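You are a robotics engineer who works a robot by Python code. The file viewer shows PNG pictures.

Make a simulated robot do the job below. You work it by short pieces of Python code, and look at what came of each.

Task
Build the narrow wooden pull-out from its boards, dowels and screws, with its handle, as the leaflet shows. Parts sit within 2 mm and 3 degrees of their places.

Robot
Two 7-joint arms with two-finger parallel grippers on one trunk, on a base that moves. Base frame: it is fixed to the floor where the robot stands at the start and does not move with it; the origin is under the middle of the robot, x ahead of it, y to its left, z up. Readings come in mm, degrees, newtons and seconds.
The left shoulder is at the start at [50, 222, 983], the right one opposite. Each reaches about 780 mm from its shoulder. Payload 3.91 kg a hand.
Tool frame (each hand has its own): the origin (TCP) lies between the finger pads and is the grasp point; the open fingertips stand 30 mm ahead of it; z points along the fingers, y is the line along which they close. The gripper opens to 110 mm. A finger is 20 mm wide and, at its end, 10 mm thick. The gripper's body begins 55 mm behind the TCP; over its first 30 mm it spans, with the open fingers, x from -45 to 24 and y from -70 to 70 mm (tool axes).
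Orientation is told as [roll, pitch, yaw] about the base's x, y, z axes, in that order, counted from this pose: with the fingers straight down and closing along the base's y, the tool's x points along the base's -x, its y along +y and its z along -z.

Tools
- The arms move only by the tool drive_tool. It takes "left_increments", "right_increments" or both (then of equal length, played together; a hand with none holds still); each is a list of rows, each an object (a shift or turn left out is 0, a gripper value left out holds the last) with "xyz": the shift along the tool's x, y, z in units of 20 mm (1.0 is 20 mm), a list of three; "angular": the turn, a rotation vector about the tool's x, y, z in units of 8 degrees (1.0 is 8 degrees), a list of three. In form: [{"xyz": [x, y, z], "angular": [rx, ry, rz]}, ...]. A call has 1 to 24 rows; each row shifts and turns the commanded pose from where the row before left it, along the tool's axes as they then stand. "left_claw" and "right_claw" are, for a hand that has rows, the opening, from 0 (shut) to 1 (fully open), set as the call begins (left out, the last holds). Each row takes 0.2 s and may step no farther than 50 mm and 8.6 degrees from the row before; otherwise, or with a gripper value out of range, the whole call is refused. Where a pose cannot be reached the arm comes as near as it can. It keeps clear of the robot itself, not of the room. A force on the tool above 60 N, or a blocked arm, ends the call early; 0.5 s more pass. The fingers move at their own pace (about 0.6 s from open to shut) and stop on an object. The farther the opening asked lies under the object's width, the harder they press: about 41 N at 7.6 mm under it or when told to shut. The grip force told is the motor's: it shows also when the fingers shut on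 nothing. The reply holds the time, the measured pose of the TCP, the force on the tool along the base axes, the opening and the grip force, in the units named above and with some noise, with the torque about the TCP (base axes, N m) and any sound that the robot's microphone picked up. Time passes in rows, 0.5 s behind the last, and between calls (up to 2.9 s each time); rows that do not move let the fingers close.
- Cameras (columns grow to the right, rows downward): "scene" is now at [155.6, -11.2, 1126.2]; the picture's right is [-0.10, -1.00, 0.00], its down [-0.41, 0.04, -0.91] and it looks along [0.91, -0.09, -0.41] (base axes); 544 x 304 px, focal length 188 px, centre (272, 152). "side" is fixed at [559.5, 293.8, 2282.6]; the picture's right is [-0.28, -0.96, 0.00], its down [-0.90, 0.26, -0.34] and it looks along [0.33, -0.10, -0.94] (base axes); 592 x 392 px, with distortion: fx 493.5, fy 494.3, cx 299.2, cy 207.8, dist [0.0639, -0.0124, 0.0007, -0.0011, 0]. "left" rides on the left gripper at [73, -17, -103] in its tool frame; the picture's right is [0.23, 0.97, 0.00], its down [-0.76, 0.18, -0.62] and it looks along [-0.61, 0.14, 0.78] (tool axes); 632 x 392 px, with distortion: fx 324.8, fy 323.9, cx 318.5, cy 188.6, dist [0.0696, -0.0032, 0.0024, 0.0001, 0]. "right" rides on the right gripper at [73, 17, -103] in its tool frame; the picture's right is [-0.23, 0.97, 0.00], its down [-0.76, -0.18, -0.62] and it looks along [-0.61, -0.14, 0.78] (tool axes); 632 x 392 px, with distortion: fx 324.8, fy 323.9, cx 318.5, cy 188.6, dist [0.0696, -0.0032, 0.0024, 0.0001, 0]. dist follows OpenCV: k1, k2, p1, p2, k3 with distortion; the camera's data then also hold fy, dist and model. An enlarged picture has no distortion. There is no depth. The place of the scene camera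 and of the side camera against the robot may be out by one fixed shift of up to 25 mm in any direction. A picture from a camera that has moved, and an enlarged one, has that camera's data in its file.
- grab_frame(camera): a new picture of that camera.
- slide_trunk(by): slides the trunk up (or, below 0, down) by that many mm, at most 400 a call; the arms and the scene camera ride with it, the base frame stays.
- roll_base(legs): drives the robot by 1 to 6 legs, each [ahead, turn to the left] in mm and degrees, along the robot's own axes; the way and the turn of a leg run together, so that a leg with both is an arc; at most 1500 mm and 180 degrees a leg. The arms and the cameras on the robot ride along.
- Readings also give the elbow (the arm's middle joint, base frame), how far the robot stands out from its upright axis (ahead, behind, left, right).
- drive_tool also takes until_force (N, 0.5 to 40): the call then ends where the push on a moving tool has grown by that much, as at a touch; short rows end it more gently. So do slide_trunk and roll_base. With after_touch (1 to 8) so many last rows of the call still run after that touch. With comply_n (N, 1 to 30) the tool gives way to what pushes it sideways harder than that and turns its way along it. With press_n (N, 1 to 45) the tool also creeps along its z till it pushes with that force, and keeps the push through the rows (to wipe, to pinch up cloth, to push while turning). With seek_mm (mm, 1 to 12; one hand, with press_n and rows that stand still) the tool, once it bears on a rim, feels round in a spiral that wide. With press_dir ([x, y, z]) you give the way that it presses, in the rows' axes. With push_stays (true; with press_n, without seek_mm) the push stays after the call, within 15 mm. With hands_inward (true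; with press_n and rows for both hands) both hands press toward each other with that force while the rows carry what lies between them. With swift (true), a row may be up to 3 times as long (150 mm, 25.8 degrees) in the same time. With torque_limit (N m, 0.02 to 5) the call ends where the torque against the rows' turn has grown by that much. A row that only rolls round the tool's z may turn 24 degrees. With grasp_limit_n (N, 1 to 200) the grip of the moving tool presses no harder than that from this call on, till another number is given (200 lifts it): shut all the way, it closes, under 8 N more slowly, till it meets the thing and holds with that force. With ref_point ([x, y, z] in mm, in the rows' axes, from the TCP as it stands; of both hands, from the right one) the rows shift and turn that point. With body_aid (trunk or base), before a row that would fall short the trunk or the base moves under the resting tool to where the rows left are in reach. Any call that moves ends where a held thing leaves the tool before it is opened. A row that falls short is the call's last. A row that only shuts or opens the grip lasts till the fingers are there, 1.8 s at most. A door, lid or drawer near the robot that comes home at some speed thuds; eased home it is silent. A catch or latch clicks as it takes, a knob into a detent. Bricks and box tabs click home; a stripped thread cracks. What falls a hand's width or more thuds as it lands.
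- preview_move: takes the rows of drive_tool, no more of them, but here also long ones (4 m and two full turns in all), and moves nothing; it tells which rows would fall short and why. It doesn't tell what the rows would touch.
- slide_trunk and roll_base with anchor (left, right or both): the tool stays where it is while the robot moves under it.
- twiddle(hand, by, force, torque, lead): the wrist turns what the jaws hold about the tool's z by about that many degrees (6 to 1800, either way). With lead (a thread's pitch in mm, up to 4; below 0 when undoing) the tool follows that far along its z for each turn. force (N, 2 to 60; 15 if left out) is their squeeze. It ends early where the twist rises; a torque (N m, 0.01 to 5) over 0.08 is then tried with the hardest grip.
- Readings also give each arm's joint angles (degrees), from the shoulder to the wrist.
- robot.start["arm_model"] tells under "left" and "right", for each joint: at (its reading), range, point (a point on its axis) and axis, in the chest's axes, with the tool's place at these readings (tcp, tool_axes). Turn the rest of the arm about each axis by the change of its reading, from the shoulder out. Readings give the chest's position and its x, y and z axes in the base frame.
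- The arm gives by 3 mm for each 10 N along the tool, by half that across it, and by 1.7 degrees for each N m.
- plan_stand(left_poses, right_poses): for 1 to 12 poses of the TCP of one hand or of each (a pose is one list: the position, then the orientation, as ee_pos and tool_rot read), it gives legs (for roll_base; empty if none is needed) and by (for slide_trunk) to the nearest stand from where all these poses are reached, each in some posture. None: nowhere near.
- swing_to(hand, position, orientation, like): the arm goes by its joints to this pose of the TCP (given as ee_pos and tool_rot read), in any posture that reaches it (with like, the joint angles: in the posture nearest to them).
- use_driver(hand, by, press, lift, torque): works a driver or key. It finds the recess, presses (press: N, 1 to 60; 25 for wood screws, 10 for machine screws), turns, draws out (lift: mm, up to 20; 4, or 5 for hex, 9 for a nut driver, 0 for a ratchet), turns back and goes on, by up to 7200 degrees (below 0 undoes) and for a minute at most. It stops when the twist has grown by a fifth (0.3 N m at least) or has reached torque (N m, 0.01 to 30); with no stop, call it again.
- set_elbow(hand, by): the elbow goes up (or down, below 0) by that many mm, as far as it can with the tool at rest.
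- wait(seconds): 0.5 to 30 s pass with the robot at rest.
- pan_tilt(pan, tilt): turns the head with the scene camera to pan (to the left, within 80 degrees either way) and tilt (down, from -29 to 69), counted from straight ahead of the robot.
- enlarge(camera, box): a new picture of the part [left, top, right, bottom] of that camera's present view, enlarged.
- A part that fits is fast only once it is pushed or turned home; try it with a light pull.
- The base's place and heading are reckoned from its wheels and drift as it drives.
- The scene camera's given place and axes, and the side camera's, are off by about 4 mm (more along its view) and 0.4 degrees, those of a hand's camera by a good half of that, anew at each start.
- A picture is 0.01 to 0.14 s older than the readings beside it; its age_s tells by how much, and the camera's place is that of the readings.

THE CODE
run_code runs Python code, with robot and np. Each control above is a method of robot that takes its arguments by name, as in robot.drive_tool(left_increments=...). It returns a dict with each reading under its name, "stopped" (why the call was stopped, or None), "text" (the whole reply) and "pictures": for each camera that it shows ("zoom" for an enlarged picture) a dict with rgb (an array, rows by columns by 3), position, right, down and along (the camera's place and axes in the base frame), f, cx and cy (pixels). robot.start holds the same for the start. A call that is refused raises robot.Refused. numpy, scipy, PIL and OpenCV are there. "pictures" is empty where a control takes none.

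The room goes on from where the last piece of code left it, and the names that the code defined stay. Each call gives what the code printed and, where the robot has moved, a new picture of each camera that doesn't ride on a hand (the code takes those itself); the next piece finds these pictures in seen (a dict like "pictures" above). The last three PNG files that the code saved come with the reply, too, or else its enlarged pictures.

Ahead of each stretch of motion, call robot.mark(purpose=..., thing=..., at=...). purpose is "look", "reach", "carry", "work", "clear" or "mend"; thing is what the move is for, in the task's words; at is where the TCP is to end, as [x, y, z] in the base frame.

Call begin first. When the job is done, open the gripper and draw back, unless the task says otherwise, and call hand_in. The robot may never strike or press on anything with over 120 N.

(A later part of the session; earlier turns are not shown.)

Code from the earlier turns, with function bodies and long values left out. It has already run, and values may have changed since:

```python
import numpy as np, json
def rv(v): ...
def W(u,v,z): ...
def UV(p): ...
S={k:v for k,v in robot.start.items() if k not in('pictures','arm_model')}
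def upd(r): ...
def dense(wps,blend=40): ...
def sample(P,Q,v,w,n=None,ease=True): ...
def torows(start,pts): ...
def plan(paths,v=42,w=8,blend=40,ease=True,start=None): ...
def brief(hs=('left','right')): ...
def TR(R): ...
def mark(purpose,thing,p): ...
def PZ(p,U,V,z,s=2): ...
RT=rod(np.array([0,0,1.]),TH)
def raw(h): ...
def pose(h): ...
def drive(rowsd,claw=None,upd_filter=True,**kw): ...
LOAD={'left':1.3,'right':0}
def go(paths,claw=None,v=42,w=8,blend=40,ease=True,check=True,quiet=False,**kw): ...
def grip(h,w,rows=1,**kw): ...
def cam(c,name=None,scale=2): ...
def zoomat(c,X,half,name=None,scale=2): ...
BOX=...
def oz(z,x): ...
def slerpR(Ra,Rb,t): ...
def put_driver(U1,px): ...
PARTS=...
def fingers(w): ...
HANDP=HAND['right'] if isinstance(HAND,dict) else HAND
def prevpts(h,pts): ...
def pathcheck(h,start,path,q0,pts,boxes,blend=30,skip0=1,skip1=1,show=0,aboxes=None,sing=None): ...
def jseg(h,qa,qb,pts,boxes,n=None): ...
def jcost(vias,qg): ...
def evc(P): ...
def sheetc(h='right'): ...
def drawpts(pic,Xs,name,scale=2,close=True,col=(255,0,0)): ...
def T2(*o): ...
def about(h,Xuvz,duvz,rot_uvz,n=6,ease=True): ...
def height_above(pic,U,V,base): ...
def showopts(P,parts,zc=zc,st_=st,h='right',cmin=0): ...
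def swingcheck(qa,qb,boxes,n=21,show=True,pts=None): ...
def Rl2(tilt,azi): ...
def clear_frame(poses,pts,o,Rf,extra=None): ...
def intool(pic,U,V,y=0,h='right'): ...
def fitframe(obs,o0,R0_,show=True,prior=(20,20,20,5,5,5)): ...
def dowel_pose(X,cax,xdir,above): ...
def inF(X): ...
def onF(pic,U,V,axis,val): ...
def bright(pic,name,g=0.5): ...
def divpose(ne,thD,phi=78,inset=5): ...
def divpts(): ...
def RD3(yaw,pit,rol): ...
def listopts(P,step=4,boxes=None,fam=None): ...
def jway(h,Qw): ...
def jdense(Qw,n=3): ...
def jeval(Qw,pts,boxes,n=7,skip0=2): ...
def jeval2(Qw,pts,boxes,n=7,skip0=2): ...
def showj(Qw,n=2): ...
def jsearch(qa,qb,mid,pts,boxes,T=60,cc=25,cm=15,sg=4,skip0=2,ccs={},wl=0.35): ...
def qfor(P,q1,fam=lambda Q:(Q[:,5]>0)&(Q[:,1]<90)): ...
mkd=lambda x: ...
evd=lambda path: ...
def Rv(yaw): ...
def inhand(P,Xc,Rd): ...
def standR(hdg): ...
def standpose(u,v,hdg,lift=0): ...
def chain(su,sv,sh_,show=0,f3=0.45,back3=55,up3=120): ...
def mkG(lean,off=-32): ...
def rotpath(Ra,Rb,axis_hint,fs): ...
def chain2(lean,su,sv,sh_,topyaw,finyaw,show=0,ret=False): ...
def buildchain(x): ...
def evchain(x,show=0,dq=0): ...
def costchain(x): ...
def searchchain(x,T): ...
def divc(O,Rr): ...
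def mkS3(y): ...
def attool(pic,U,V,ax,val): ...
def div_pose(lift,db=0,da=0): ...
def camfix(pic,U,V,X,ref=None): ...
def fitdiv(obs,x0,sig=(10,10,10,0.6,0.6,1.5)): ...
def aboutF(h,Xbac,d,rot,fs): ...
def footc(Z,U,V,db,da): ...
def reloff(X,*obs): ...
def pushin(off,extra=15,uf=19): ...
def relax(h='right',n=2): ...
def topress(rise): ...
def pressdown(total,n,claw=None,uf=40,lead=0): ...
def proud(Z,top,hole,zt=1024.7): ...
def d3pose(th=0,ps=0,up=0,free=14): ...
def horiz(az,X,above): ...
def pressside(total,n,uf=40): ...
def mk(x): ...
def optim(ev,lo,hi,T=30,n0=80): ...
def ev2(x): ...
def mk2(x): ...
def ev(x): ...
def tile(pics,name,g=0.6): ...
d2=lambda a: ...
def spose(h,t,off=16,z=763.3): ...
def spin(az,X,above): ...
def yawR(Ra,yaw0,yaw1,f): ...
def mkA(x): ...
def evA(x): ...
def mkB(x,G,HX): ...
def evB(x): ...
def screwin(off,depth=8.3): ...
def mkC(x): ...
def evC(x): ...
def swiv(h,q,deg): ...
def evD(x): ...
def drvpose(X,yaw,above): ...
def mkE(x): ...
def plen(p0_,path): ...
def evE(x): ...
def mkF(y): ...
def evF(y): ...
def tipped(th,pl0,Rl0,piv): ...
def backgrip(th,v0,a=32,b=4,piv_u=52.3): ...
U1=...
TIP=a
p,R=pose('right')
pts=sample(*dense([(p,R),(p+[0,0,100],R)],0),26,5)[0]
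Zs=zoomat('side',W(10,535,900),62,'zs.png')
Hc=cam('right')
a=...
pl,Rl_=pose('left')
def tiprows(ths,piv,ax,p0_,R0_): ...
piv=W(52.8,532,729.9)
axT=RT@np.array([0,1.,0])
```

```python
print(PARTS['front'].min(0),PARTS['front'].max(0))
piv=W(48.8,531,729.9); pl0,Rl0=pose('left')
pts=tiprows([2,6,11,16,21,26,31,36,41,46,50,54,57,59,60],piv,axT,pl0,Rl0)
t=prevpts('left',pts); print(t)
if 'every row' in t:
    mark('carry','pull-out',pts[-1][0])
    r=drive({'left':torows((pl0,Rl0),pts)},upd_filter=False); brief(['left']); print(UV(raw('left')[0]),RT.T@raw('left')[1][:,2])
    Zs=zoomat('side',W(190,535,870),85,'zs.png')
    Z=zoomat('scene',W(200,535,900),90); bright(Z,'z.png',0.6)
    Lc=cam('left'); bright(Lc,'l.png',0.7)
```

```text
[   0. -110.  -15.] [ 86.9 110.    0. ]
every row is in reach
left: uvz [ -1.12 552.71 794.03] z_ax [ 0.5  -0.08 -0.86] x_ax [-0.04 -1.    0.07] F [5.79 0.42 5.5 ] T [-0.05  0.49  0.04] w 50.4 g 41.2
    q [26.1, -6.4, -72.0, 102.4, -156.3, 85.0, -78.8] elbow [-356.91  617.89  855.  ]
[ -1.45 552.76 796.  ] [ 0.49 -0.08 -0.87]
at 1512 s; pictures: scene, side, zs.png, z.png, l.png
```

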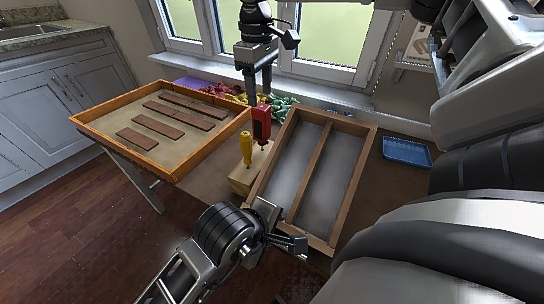

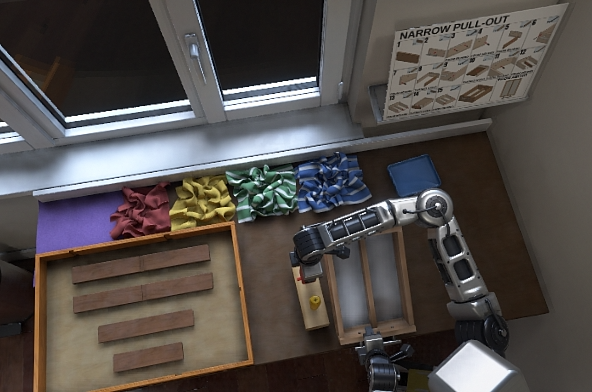

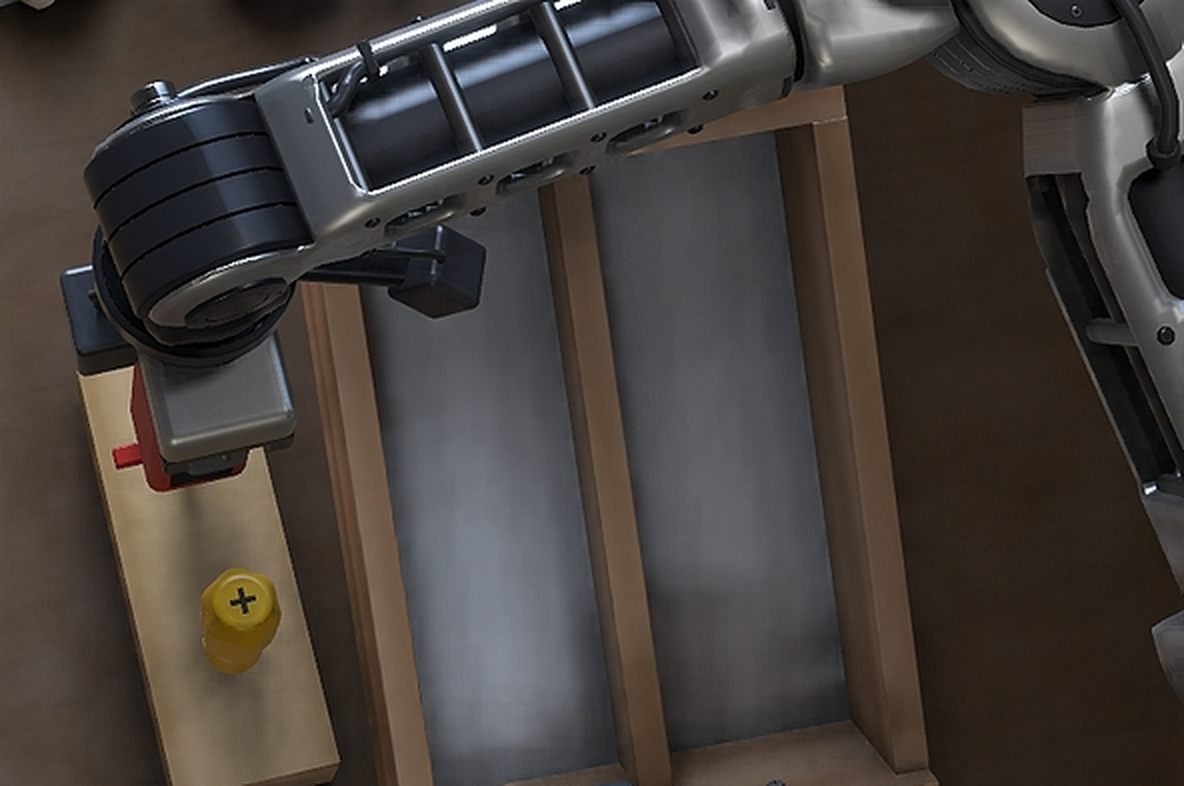

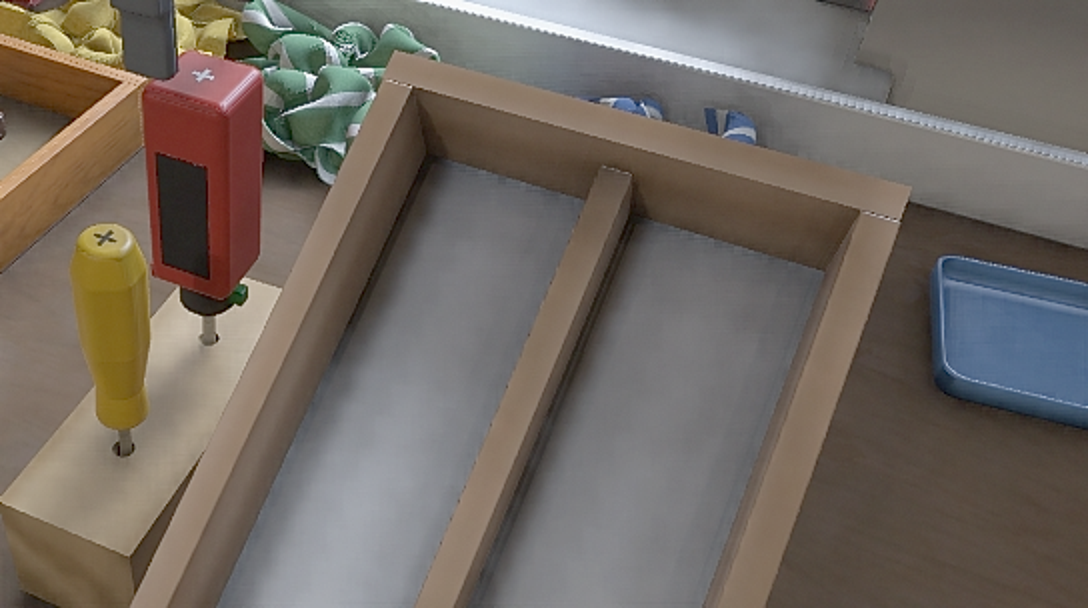

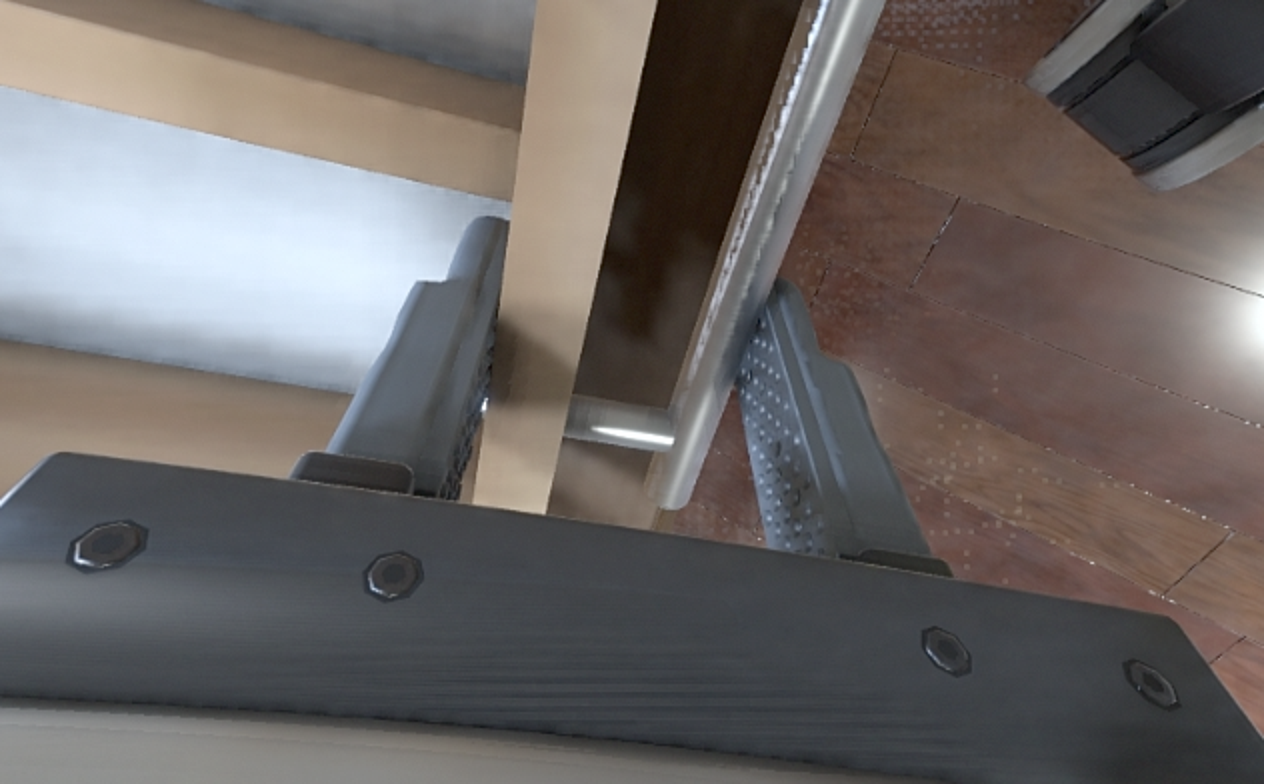

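```python
Xo,e=T2((Z,911,187),(Zs,842,85)); Xi,e2=T2((Z,901,220),(Zs,847,120)); print(Xo,e,Xi,e2,'left outer',PZ(Z,394,52,Xo[2]))
rel=Xo-np.array([49.3,Xo[1],729.9]); rad=np.hypot(rel[0],rel[2]); TH=np.degrees(np.arctan2(rel[0],rel[2])+np.arctan2(75,310)); print(rad,np.hypot(75,310),TH)
V0=Xo[1]+110
def backgrip(th,a=45,b=6,pu=49.3):
    t=np.radians(th); c_=np.array([np.sin(t),0,np.cos(t)]); b_=np.array([np.cos(t),0,-np.sin(t)])
    X=np.array([pu,V0+a,729.9])+302.5*c_+(b-87)*b_
    return W(*X),TR(oz(b_,[0,-1,0]))
p,R=pose('right'); GB=backgrip(TH); GBh=backgrip(TH,b=-32); print(UV(GB[0]),UV(GBh[0]))
path=[(W(222,650,1015),slerpR(R,GB[1],0.45)),(backgrip(TH,b=-50)[0],GB[1]),GBh]
o=pathcheck('right',(p,R),path+[GB]+[backgrip(t) for t in np.arange(TH+5,91,5)],S['right_joint angles'],np.r_[HANDP,fingers(40)],{k:BOX[k] for k in ('red','yellow','block','table')},blend=6,show=10)
```

```text
[280.57 423.08 946.97] [0.78, 0.78] [268.02 422.51 939.51] [0.87, 0.87] left outer [277.95 641.51 946.97]
317.18265881861436 318.9435686763412 60.41567462243859
[272.37 578.08 949.69] [253.61 578.08 982.73]
   [ 212.  682. 1009.] [ 123.   60. -118.   98.  101.  -90.   11.] E [ 243.  397. 1199.] 25
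   [ 223.  646. 1014.] [ 128.   66. -121.  109.   92.  -94.   16.] E [ 247.  365. 1195.] 21
   [ 236.  607. 1005.] [ 131.   73. -124.  119.   81.  -98.   20.] E [ 251.  332. 1177.] 17
   [ 242.  588. 1001.] [ 132.   77. -125.  124.   75. -101.   21.] E [ 251.  316. 1165.] 14
   [261. 578. 970.] [ 129.   81. -129.  125.   67.  -97.   20.] E [ 251.  302. 1149.] 18
   [285. 578. 936.] [ 126.   83. -131.  119.   66.  -90.   16.] E [ 251.  296. 1139.] 16
   [310. 578. 903.] [ 123.   83. -133.  110.   71.  -82.    7.] E [ 251.  294. 1134.] 14
   [321. 578. 885.] [ 121.   83. -134.  105.   75.  -77.    3.] E [ 252.  297. 1134.] 13
   [339. 578. 848.] [ 116.   79. -135.   94.   86.  -69.   -6.] E [ 254.  314. 1135.] 12
   [352. 578. 809.] [ 107.   74. -136.   81.  100.  -62.  -18.] E [ 257.  341. 1132.] 11
{'red': 24} arm 113 margin 11 n 17
at 1512 s; pictures: none, as the robot has not moved
```

```python
mark('reach','pull-out',GB[0])
go({'right':path},claw={'right':40},v=30,w=6,blend=20)
Hc=cam('right'); bright(Hc,'h.png',0.7)
Z=zoomat('scene',GB[0],45); bright(Z,'z.png',0.6)
```

```text
right: uvz [254.13 578.43 981.86] z_ax [ 0.49 -0.01 -0.87] x_ax [-0.   -1.    0.01] F [ 0.04 -0.5   0.2 ] T [-0.02 -0.    0.  ] w 39.7 g 0.0
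    q [127.7, 80.1, -124.4, 125.1, 69.3, -100.1, 20.1] elbow [ 250.54  306.24 1150.1 ]
at 1515 s; pictures: scene, side, h.png, z.png
```

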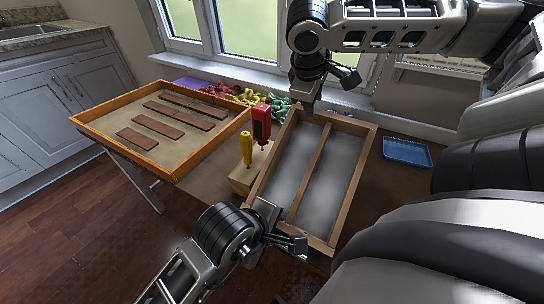

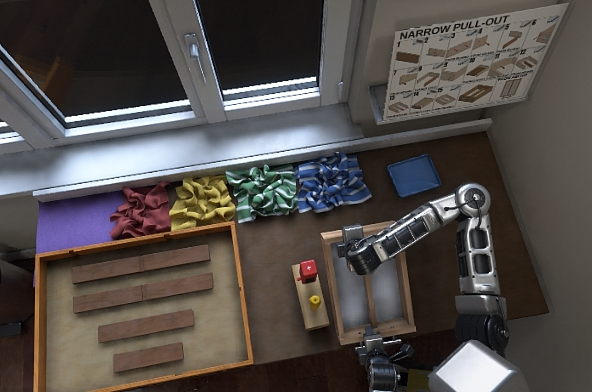

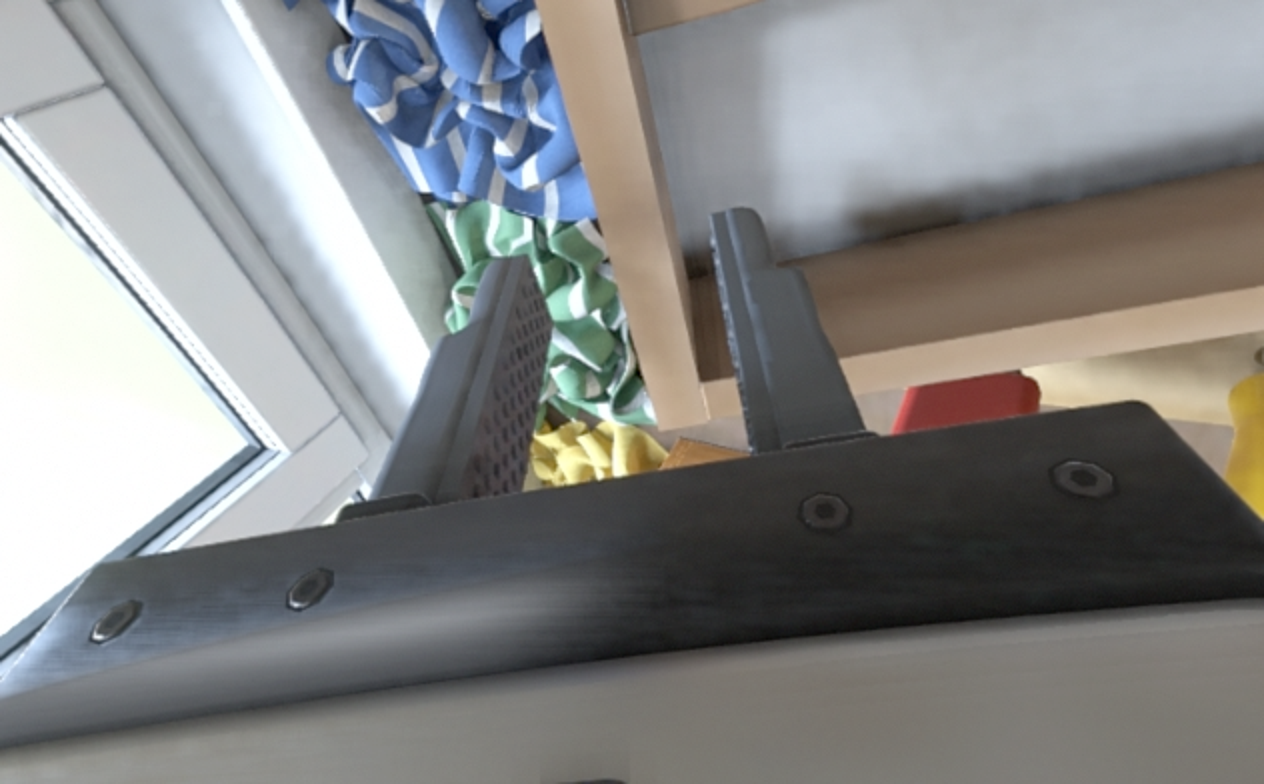

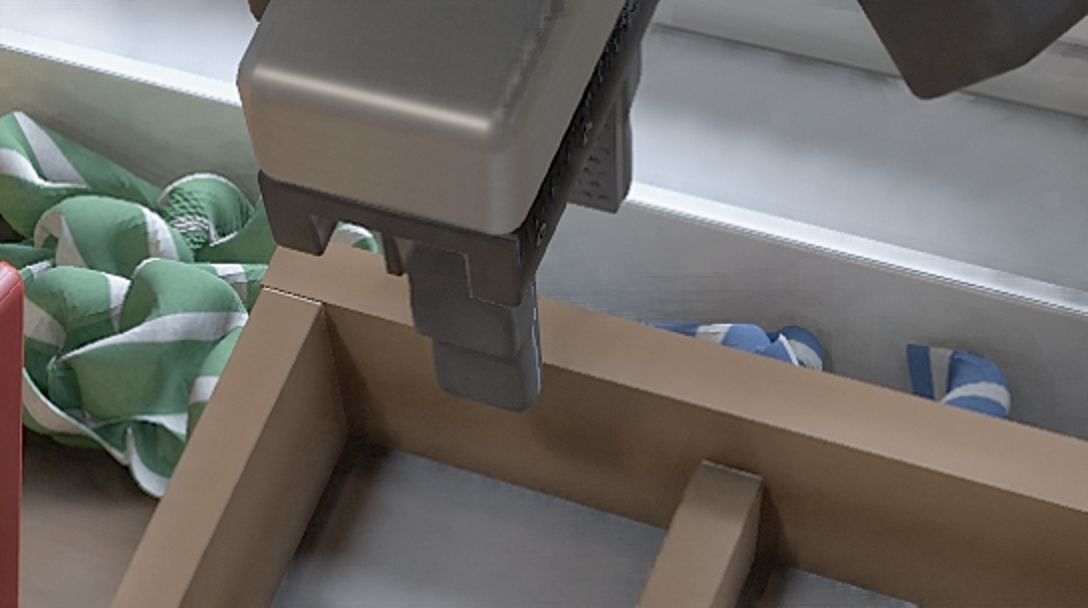

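```python
p,R=pose('right')
E_=[attool(Hc,*a,2,44) for a in ((536,2),(659,430),(614,2),(707,420))]; print(np.round(E_,1))
yc=np.mean([np.interp(0,[E_[1][0],E_[0][0]],[E_[1][1],E_[0][1]]),np.interp(0,[E_[3][0],E_[2][0]],[E_[3][1],E_[2][1]])]); print(yc)
G=p+R@np.array([0,yc,38])
go({'right':[(G,R)]},v=15,check=False)
Hc=cam('right'); bright(Hc,'h.png',0.7)
```

```text
[[ 53.5  -5.4  44. ]
 [-63.7  -5.6  44. ]
 [ 50.2   9.3  44. ]
 [-62.8   9.5  44. ]]
1.9488807852624541
right: uvz [270.62 578.89 947.04] z_ax [ 0.49 -0.01 -0.87] x_ax [-0.   -1.    0.01] F [-0.05 -0.61  0.2 ] T [0.01 0.   0.  ] w 39.7 g 0.0
    q [122.9, 81.3, -126.5, 122.7, 64.4, -94.4, 19.3] elbow [ 251.67  301.42 1142.3 ]
at 1518 s; pictures: scene, side, h.png
```

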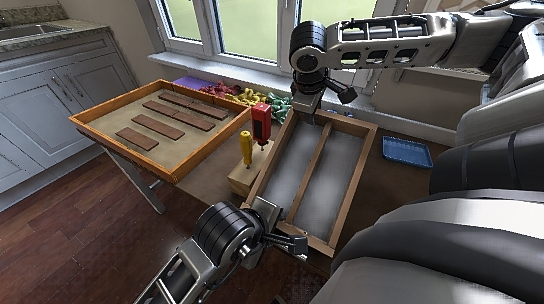

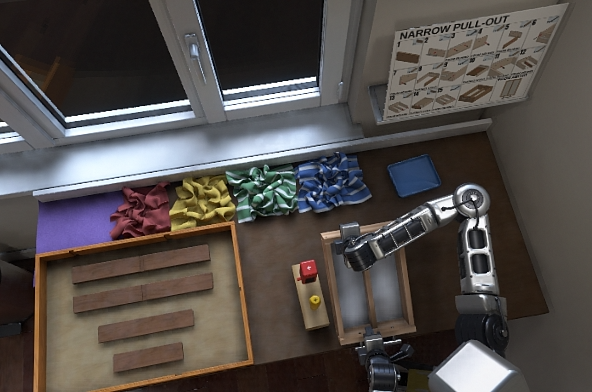

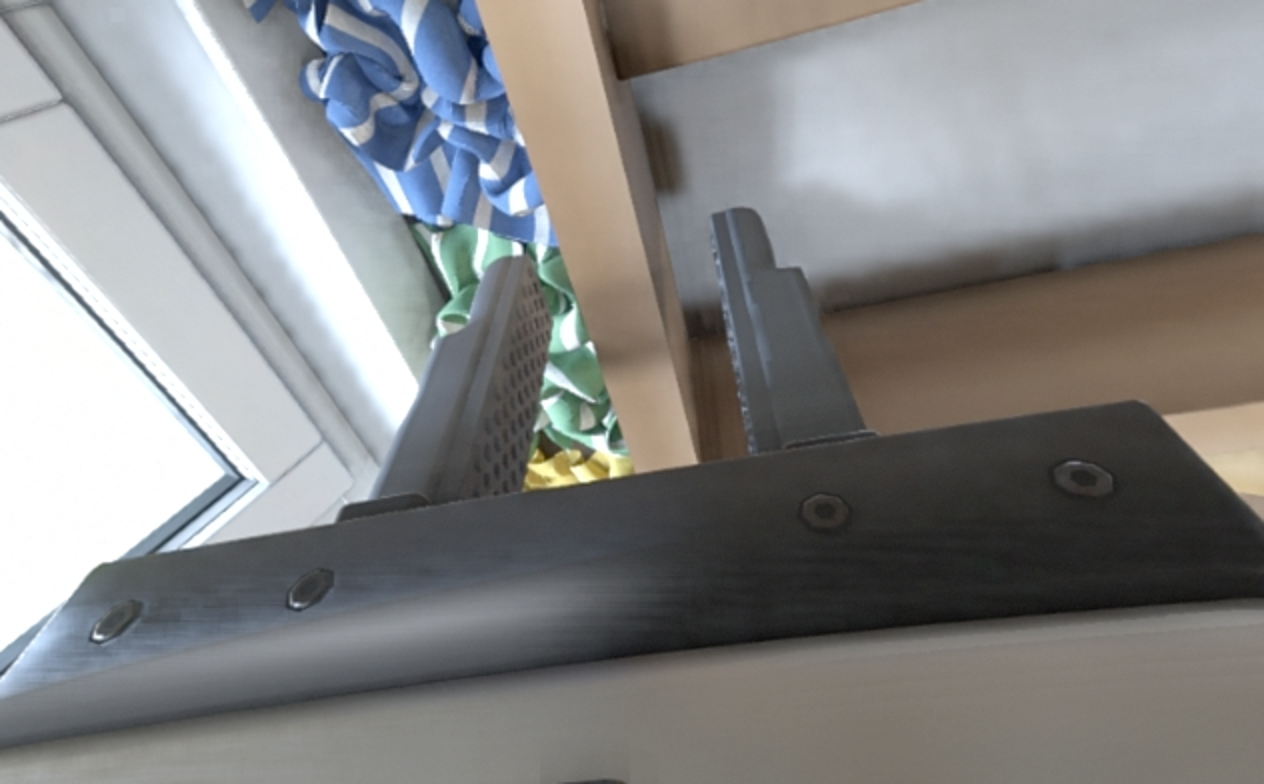

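```python
grip('right',0)
pl,Rl_=pose('left'); zl=Rl_[:,2]
Lp=[(pl-zl*k,Rl_) for k in (2,14,32,48,56)]
t=prevpts('left',Lp); print(t)
if abs(S['right_grip_width']-14.6)<2 and 'every row' in t:
    mark('clear','pull-out',Lp[-1][0])
    r=drive({'left':[{}]*2+torows((pl,Rl_),Lp)},{'left':68}); brief()
    Z=zoomat('scene',W(60,535,800),80); bright(Z,'z.png',0.6)
```

```text
right width 14.6 grip 40.7 F [-1.55  0.46  0.1 ] T [-0.05  0.02  0.03]
every row is in reach
left: uvz [-30.35 558.01 841.94] z_ax [ 0.5  -0.08 -0.86] x_ax [-0.05 -1.    0.07] F [-0.27 -0.33  0.6 ] T [-0.01 -0.01 -0.01] w 67.8 g 0.1
    q [34.4, -1.8, -73.6, 113.4, -148.5, 90.1, -70.7] elbow [-368.69  661.71  876.  ]
right: uvz [270.62 578.89 947.04] z_ax [ 0.49 -0.01 -0.87] x_ax [-0.   -1.    0.01] F [ 1.36 -0.58  0.6 ] T [-0.01  0.16 -0.01] w 14.6 g 41.2
    q [122.9, 81.5, -126.5, 122.6, 64.5, -94.2, 19.0] elbow [ 252.59  302.41 1144.  ]
at 1523 s; pictures: scene, side, z.png
```

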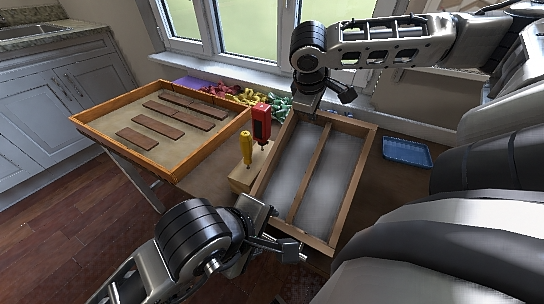

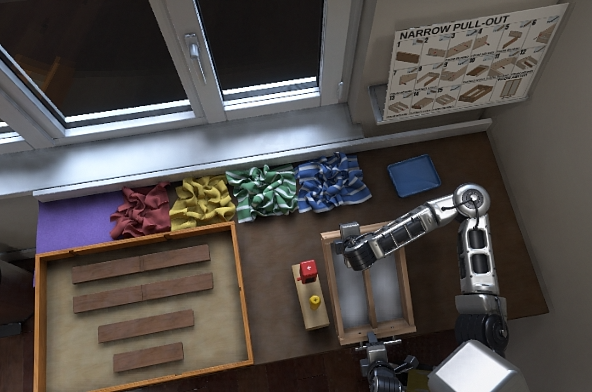

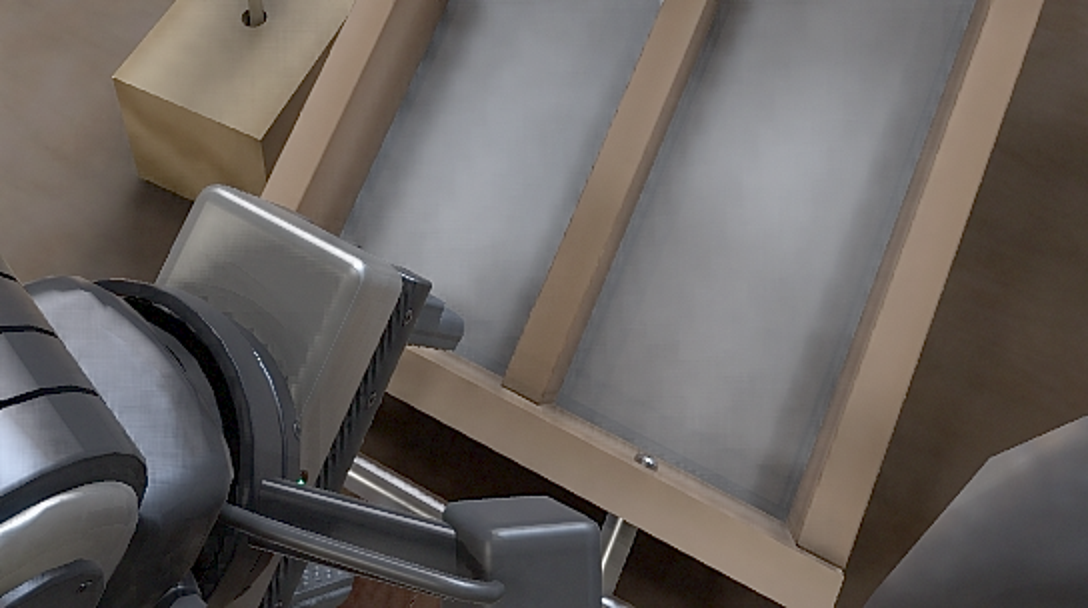

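```python
r=upd(robot.wait(seconds=0.5)); brief()
Hc=cam('right'); bright(Hc,'h.png',0.7)
Lc=cam('left'); bright(Lc,'l.png',0.7)
Zs=zoomat('side',W(170,535,850),85,'zs.png')
```

```text
left: uvz [-30.35 558.01 841.94] z_ax [ 0.5  -0.08 -0.86] x_ax [-0.05 -1.    0.07] F [ 0.66  0.46 -0.1 ] T [-0.    0.01  0.  ] w 67.8 g 0.0
    q [34.4, -1.9, -73.6, 113.4, -148.5, 90.1, -70.7] elbow [-368.69  661.71  876.  ]
right: uvz [270.62 578.89 947.04] z_ax [ 0.49 -0.01 -0.87] x_ax [-0.   -1.    0.01] F [ 1.18 -0.8  -0.4 ] T [0.04 0.17 0.02] w 14.6 g 40.4
    q [122.9, 81.5, -126.5, 122.6, 64.5, -94.2, 19.0] elbow [ 252.59  302.41 1144.  ]
at 1524 s; pictures: scene, side, h.png, l.png, zs.png
```

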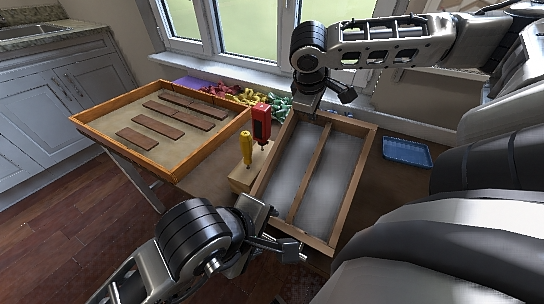

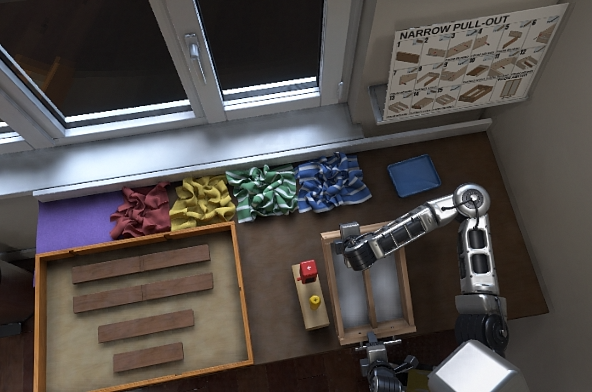

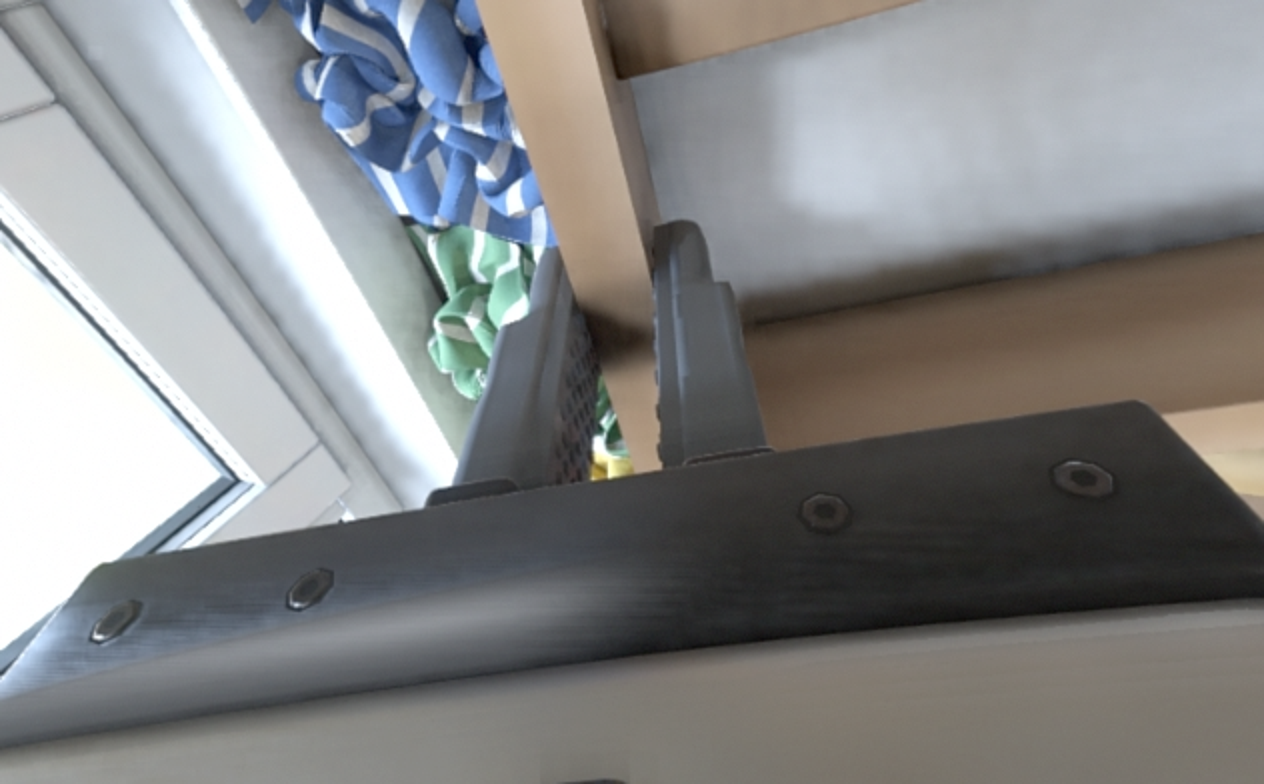

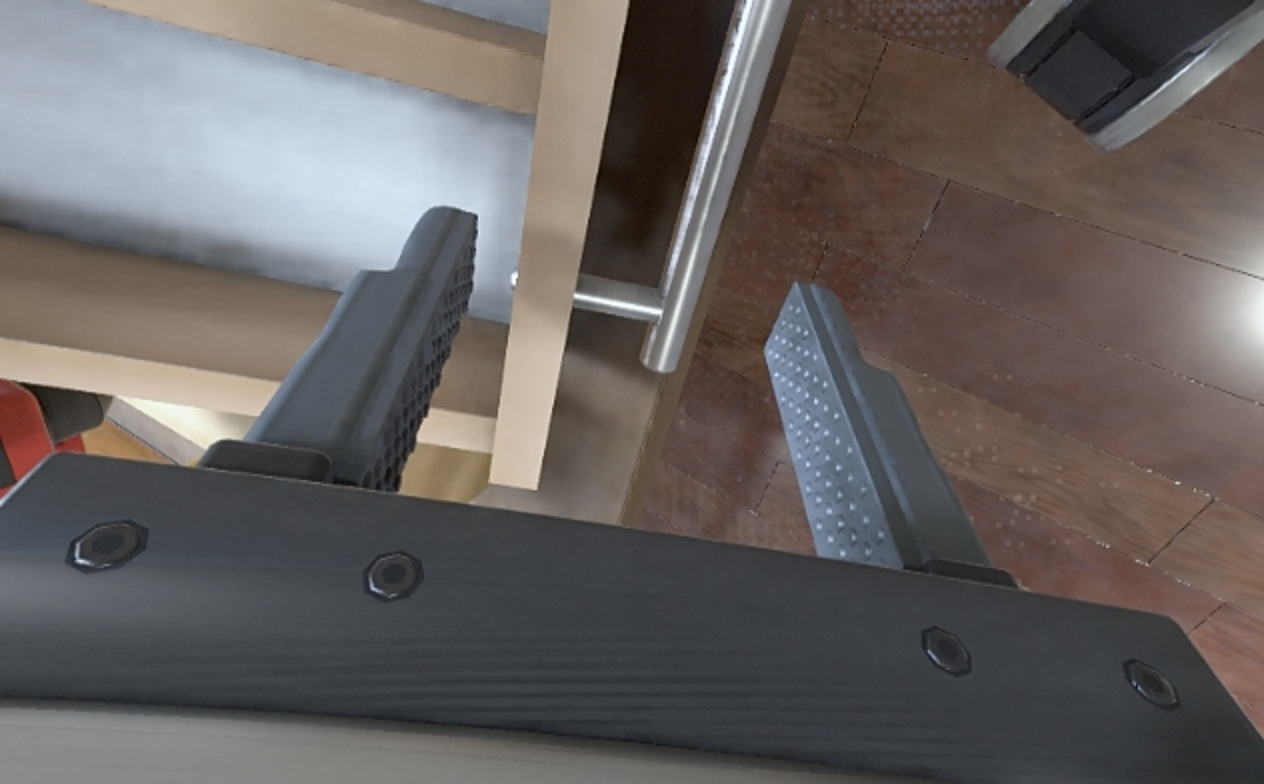

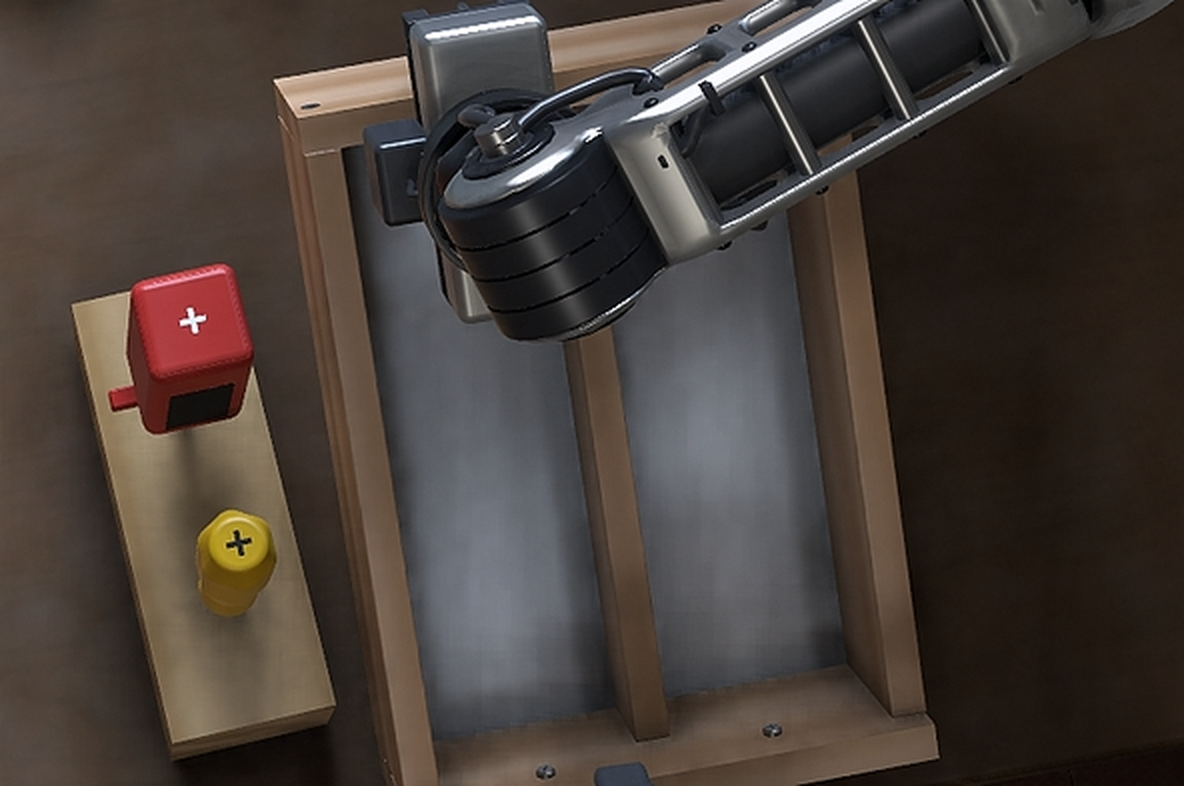

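```python
p,R=pose('right'); pl,Rl_=pose('left'); piv2=W(48,531,729.9)
Rp=tiprows([1.2,3.7,7,10.5,14,17.5,20.5,23,24.7,25.5],piv2,axT,p,R)
Lend=(W(-110,660,880),Rl_)
Lp=sample(*dense([(pl,Rl_),Lend],0),30,5,n=len(Rp))[0]
rows={'left':torows((pl,Rl_),Lp),'right':torows((p,R),Rp)}
t=robot.preview_move(left_increments=rows['left'],right_increments=rows['right'])['text']; print(t[:200])
if 'would fall short' not in t:
    mark('carry','pull-out',tiprows([29.6],piv2,axT,p,R)[0][0])
    r=drive(rows,upd_filter=False); brief(); print(UV(raw('right')[0]),RT.T@raw('right')[1][:,2])
    Z=zoomat('scene',W(200,535,780),90); bright(Z,'z.png',0.6)
```

```text
every row is in reach
left: uvz [-110.  660.  880.] z_ax [ 0.5  -0.08 -0.86] x_ax [-0.05 -1.    0.07] F [-0.04  0.4   0.1 ] T [ 0.   -0.03  0.  ] w 67.8 g 0.1
    q [38.9, 16.3, -57.6, 124.7, -130.6, 93.0, -79.7] elbow [-450.58  710.47  895.3 ]
right: uvz [342.42 578.89 830.05] z_ax [ 0.07 -0.01 -1.  ] x_ax [ 0.   -1.    0.01] F [-0.74  1.54 -0.2 ] T [ 0.04 -0.03  0.03] w 14.6 g 41.1
    q [104.9, 78.8, -125.9, 89.5, 89.1, -68.3, -10.3] elbow [ 255.93  317.77 1124.  ]
[341.33 579.47 832.5 ] [ 0.07 -0.   -1.  ]
at 1527 s; pictures: scene, side, z.png
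```

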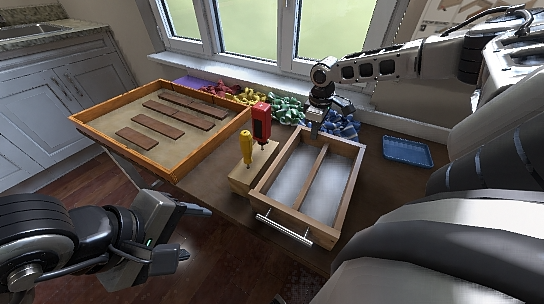

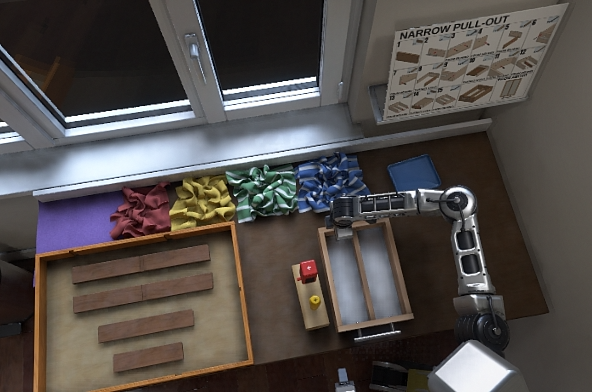

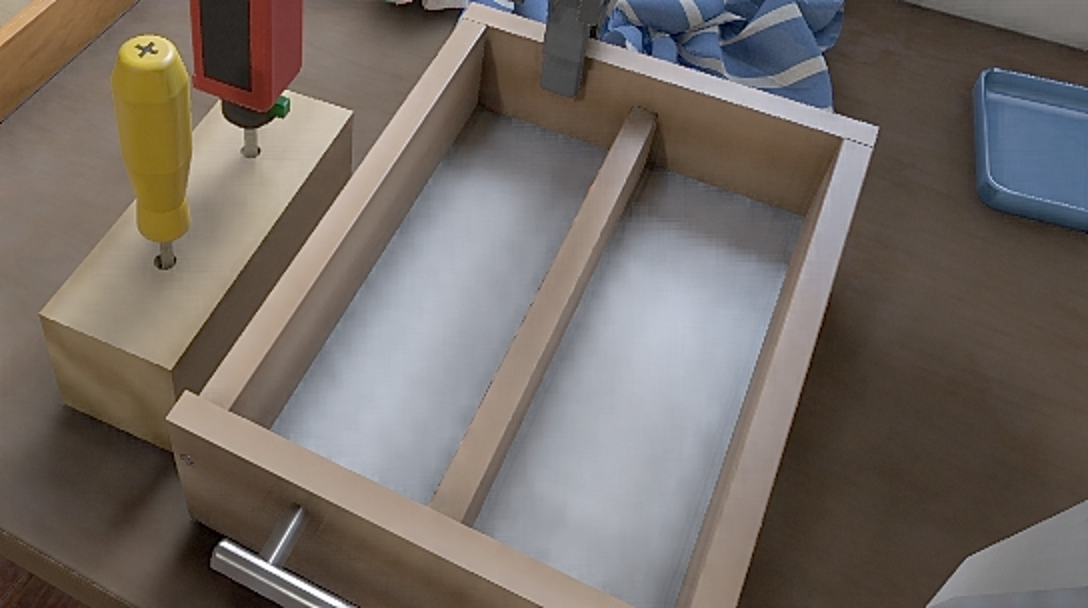

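```python
p,R=pose('right')
Rp=tiprows([0.8,1.6,2.4,3.0,3.5,4.0,4.4,4.8,5.2,5.6,6.0,6.4],piv2,axT,p,R)
r=drive({'right':torows((p,R),Rp)},until_force=7); brief(['right']); print(UV(raw('right')[0]),RT.T@raw('right')[1][:,2]); print(r['text'][-200:])
Z=zoomat('scene',W(250,470,770),60); bright(Z,'z.png',0.6)
Zs=zoomat('side',W(200,535,780),85,'zs.png')
```

```text
STOPPED stopped in row 10 (right hand): the force on the tool changed by as much as was asked; the
right: uvz [348.91 578.1  810.96] z_ax [-0.01 -0.01 -1.  ] x_ax [ 0.   -1.    0.01] F [-2.36 -2.82  1.9 ] T [ 0.12 -0.3   0.  ] w 14.6 g 40.5
    q [96.3, 76.5, -120.6, 82.4, 95.3, -66.4, -16.7] elbow [ 257.3   331.55 1117.  ]
[350.01 577.84 810.2 ] [-0.01 -0.01 -1.  ]
, 1.0]]
head pan, tilt: [-39.9, 43.9]
stopped in row 10 (right hand): the force on the tool changed by as much as was asked; the commanded pose now lies on the row's line, as far along as the tool got
at 1530 s; pictures: scene, side, z.png, zs.png
```

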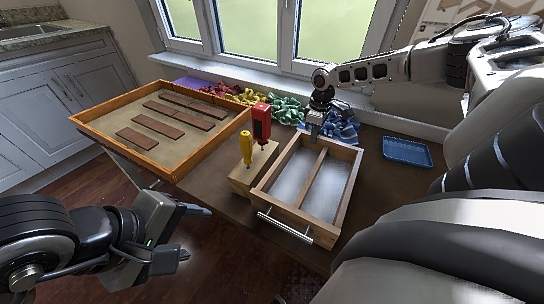

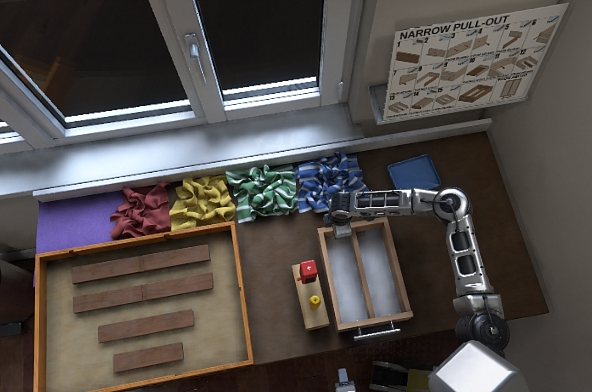

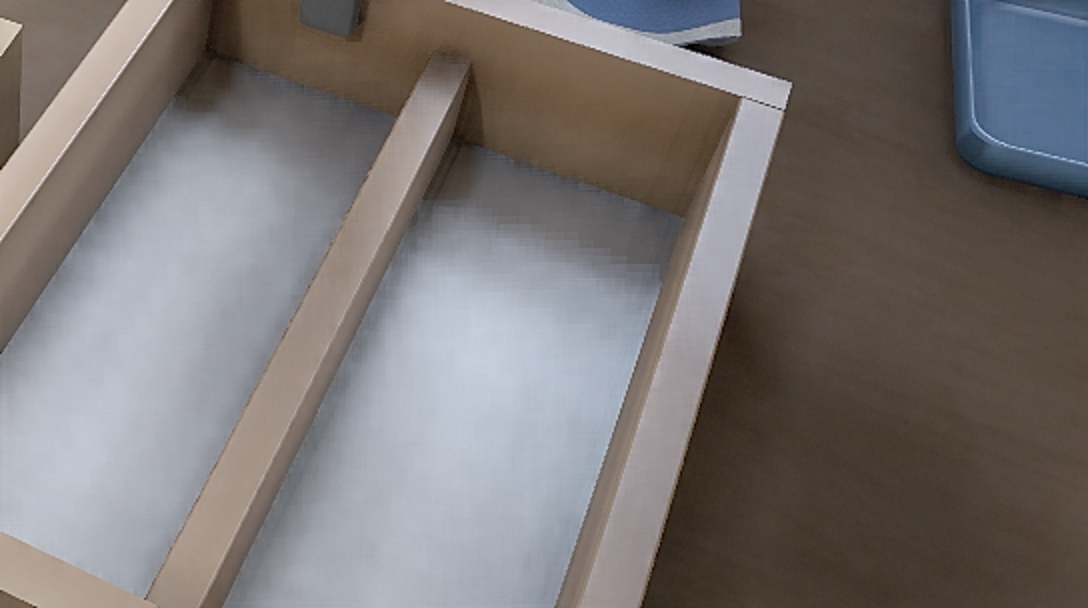

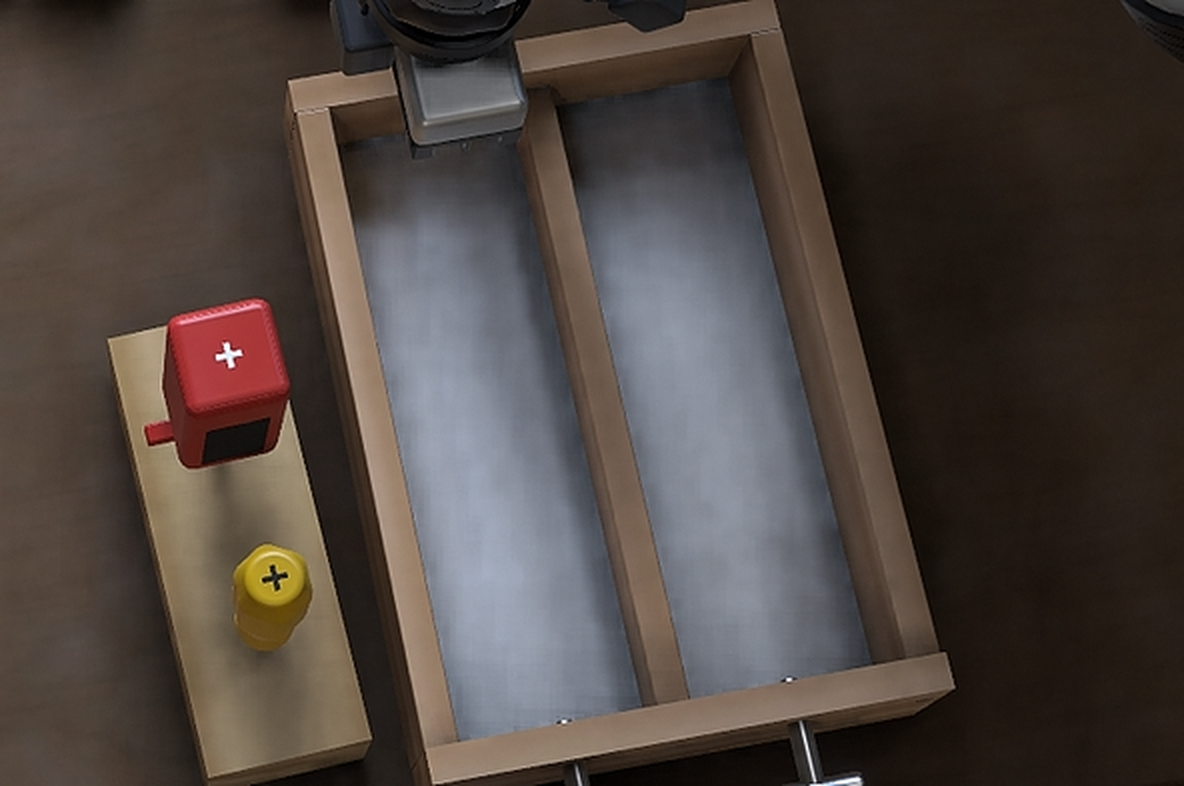

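```python
p,R=pose('right'); end=W(360,300,930)
path=[(p+[0,0,75],R),(end,R)]
o=pathcheck('right',(p,R),path,S['right_joint angles'],np.r_[HANDP,fingers(45)],{k:BOX[k] for k in ('red','yellow','block','table','wall','shelf')},blend=20); print(np.round(o[:4]))
mark('clear','pull-out',end)
rows=plan({'right':path},v=36,blend=20)['right']
r=drive({'right':[{}]+rows},{'right':45}); brief()
Zs=zoomat('side',W(190,535,780),100,'zs.png')
Z=zoomat('scene',W(170,560,780),95); bright(Z,'z.png',0.6)
```

```text
[12. 94. 86. 16.]
left: uvz [-110.  660.  880.] z_ax [ 0.5  -0.08 -0.86] x_ax [-0.05 -1.    0.07] F [-0.09 -0.11  0.  ] T [ 0.01 -0.03  0.01] w 67.8 g 0.1
    q [39.0, 16.2, -57.4, 124.7, -130.5, 93.3, -79.6] elbow [-451.43  713.21  897.1 ]
right: uvz [362.29 301.14 926.81] z_ax [-0.03 -0.01 -1.  ] x_ax [ 0.   -1.    0.01] F [0.25 0.62 0.3 ] T [-0.01  0.02  0.02] w 44.6 g 0.0
    q [103.9, 125.0, -94.2, 98.8, 84.0, -99.6, -47.2] elbow [ 144.69  124.43 1077.5 ]
at 1534 s; pictures: scene, side, zs.png, z.png
```

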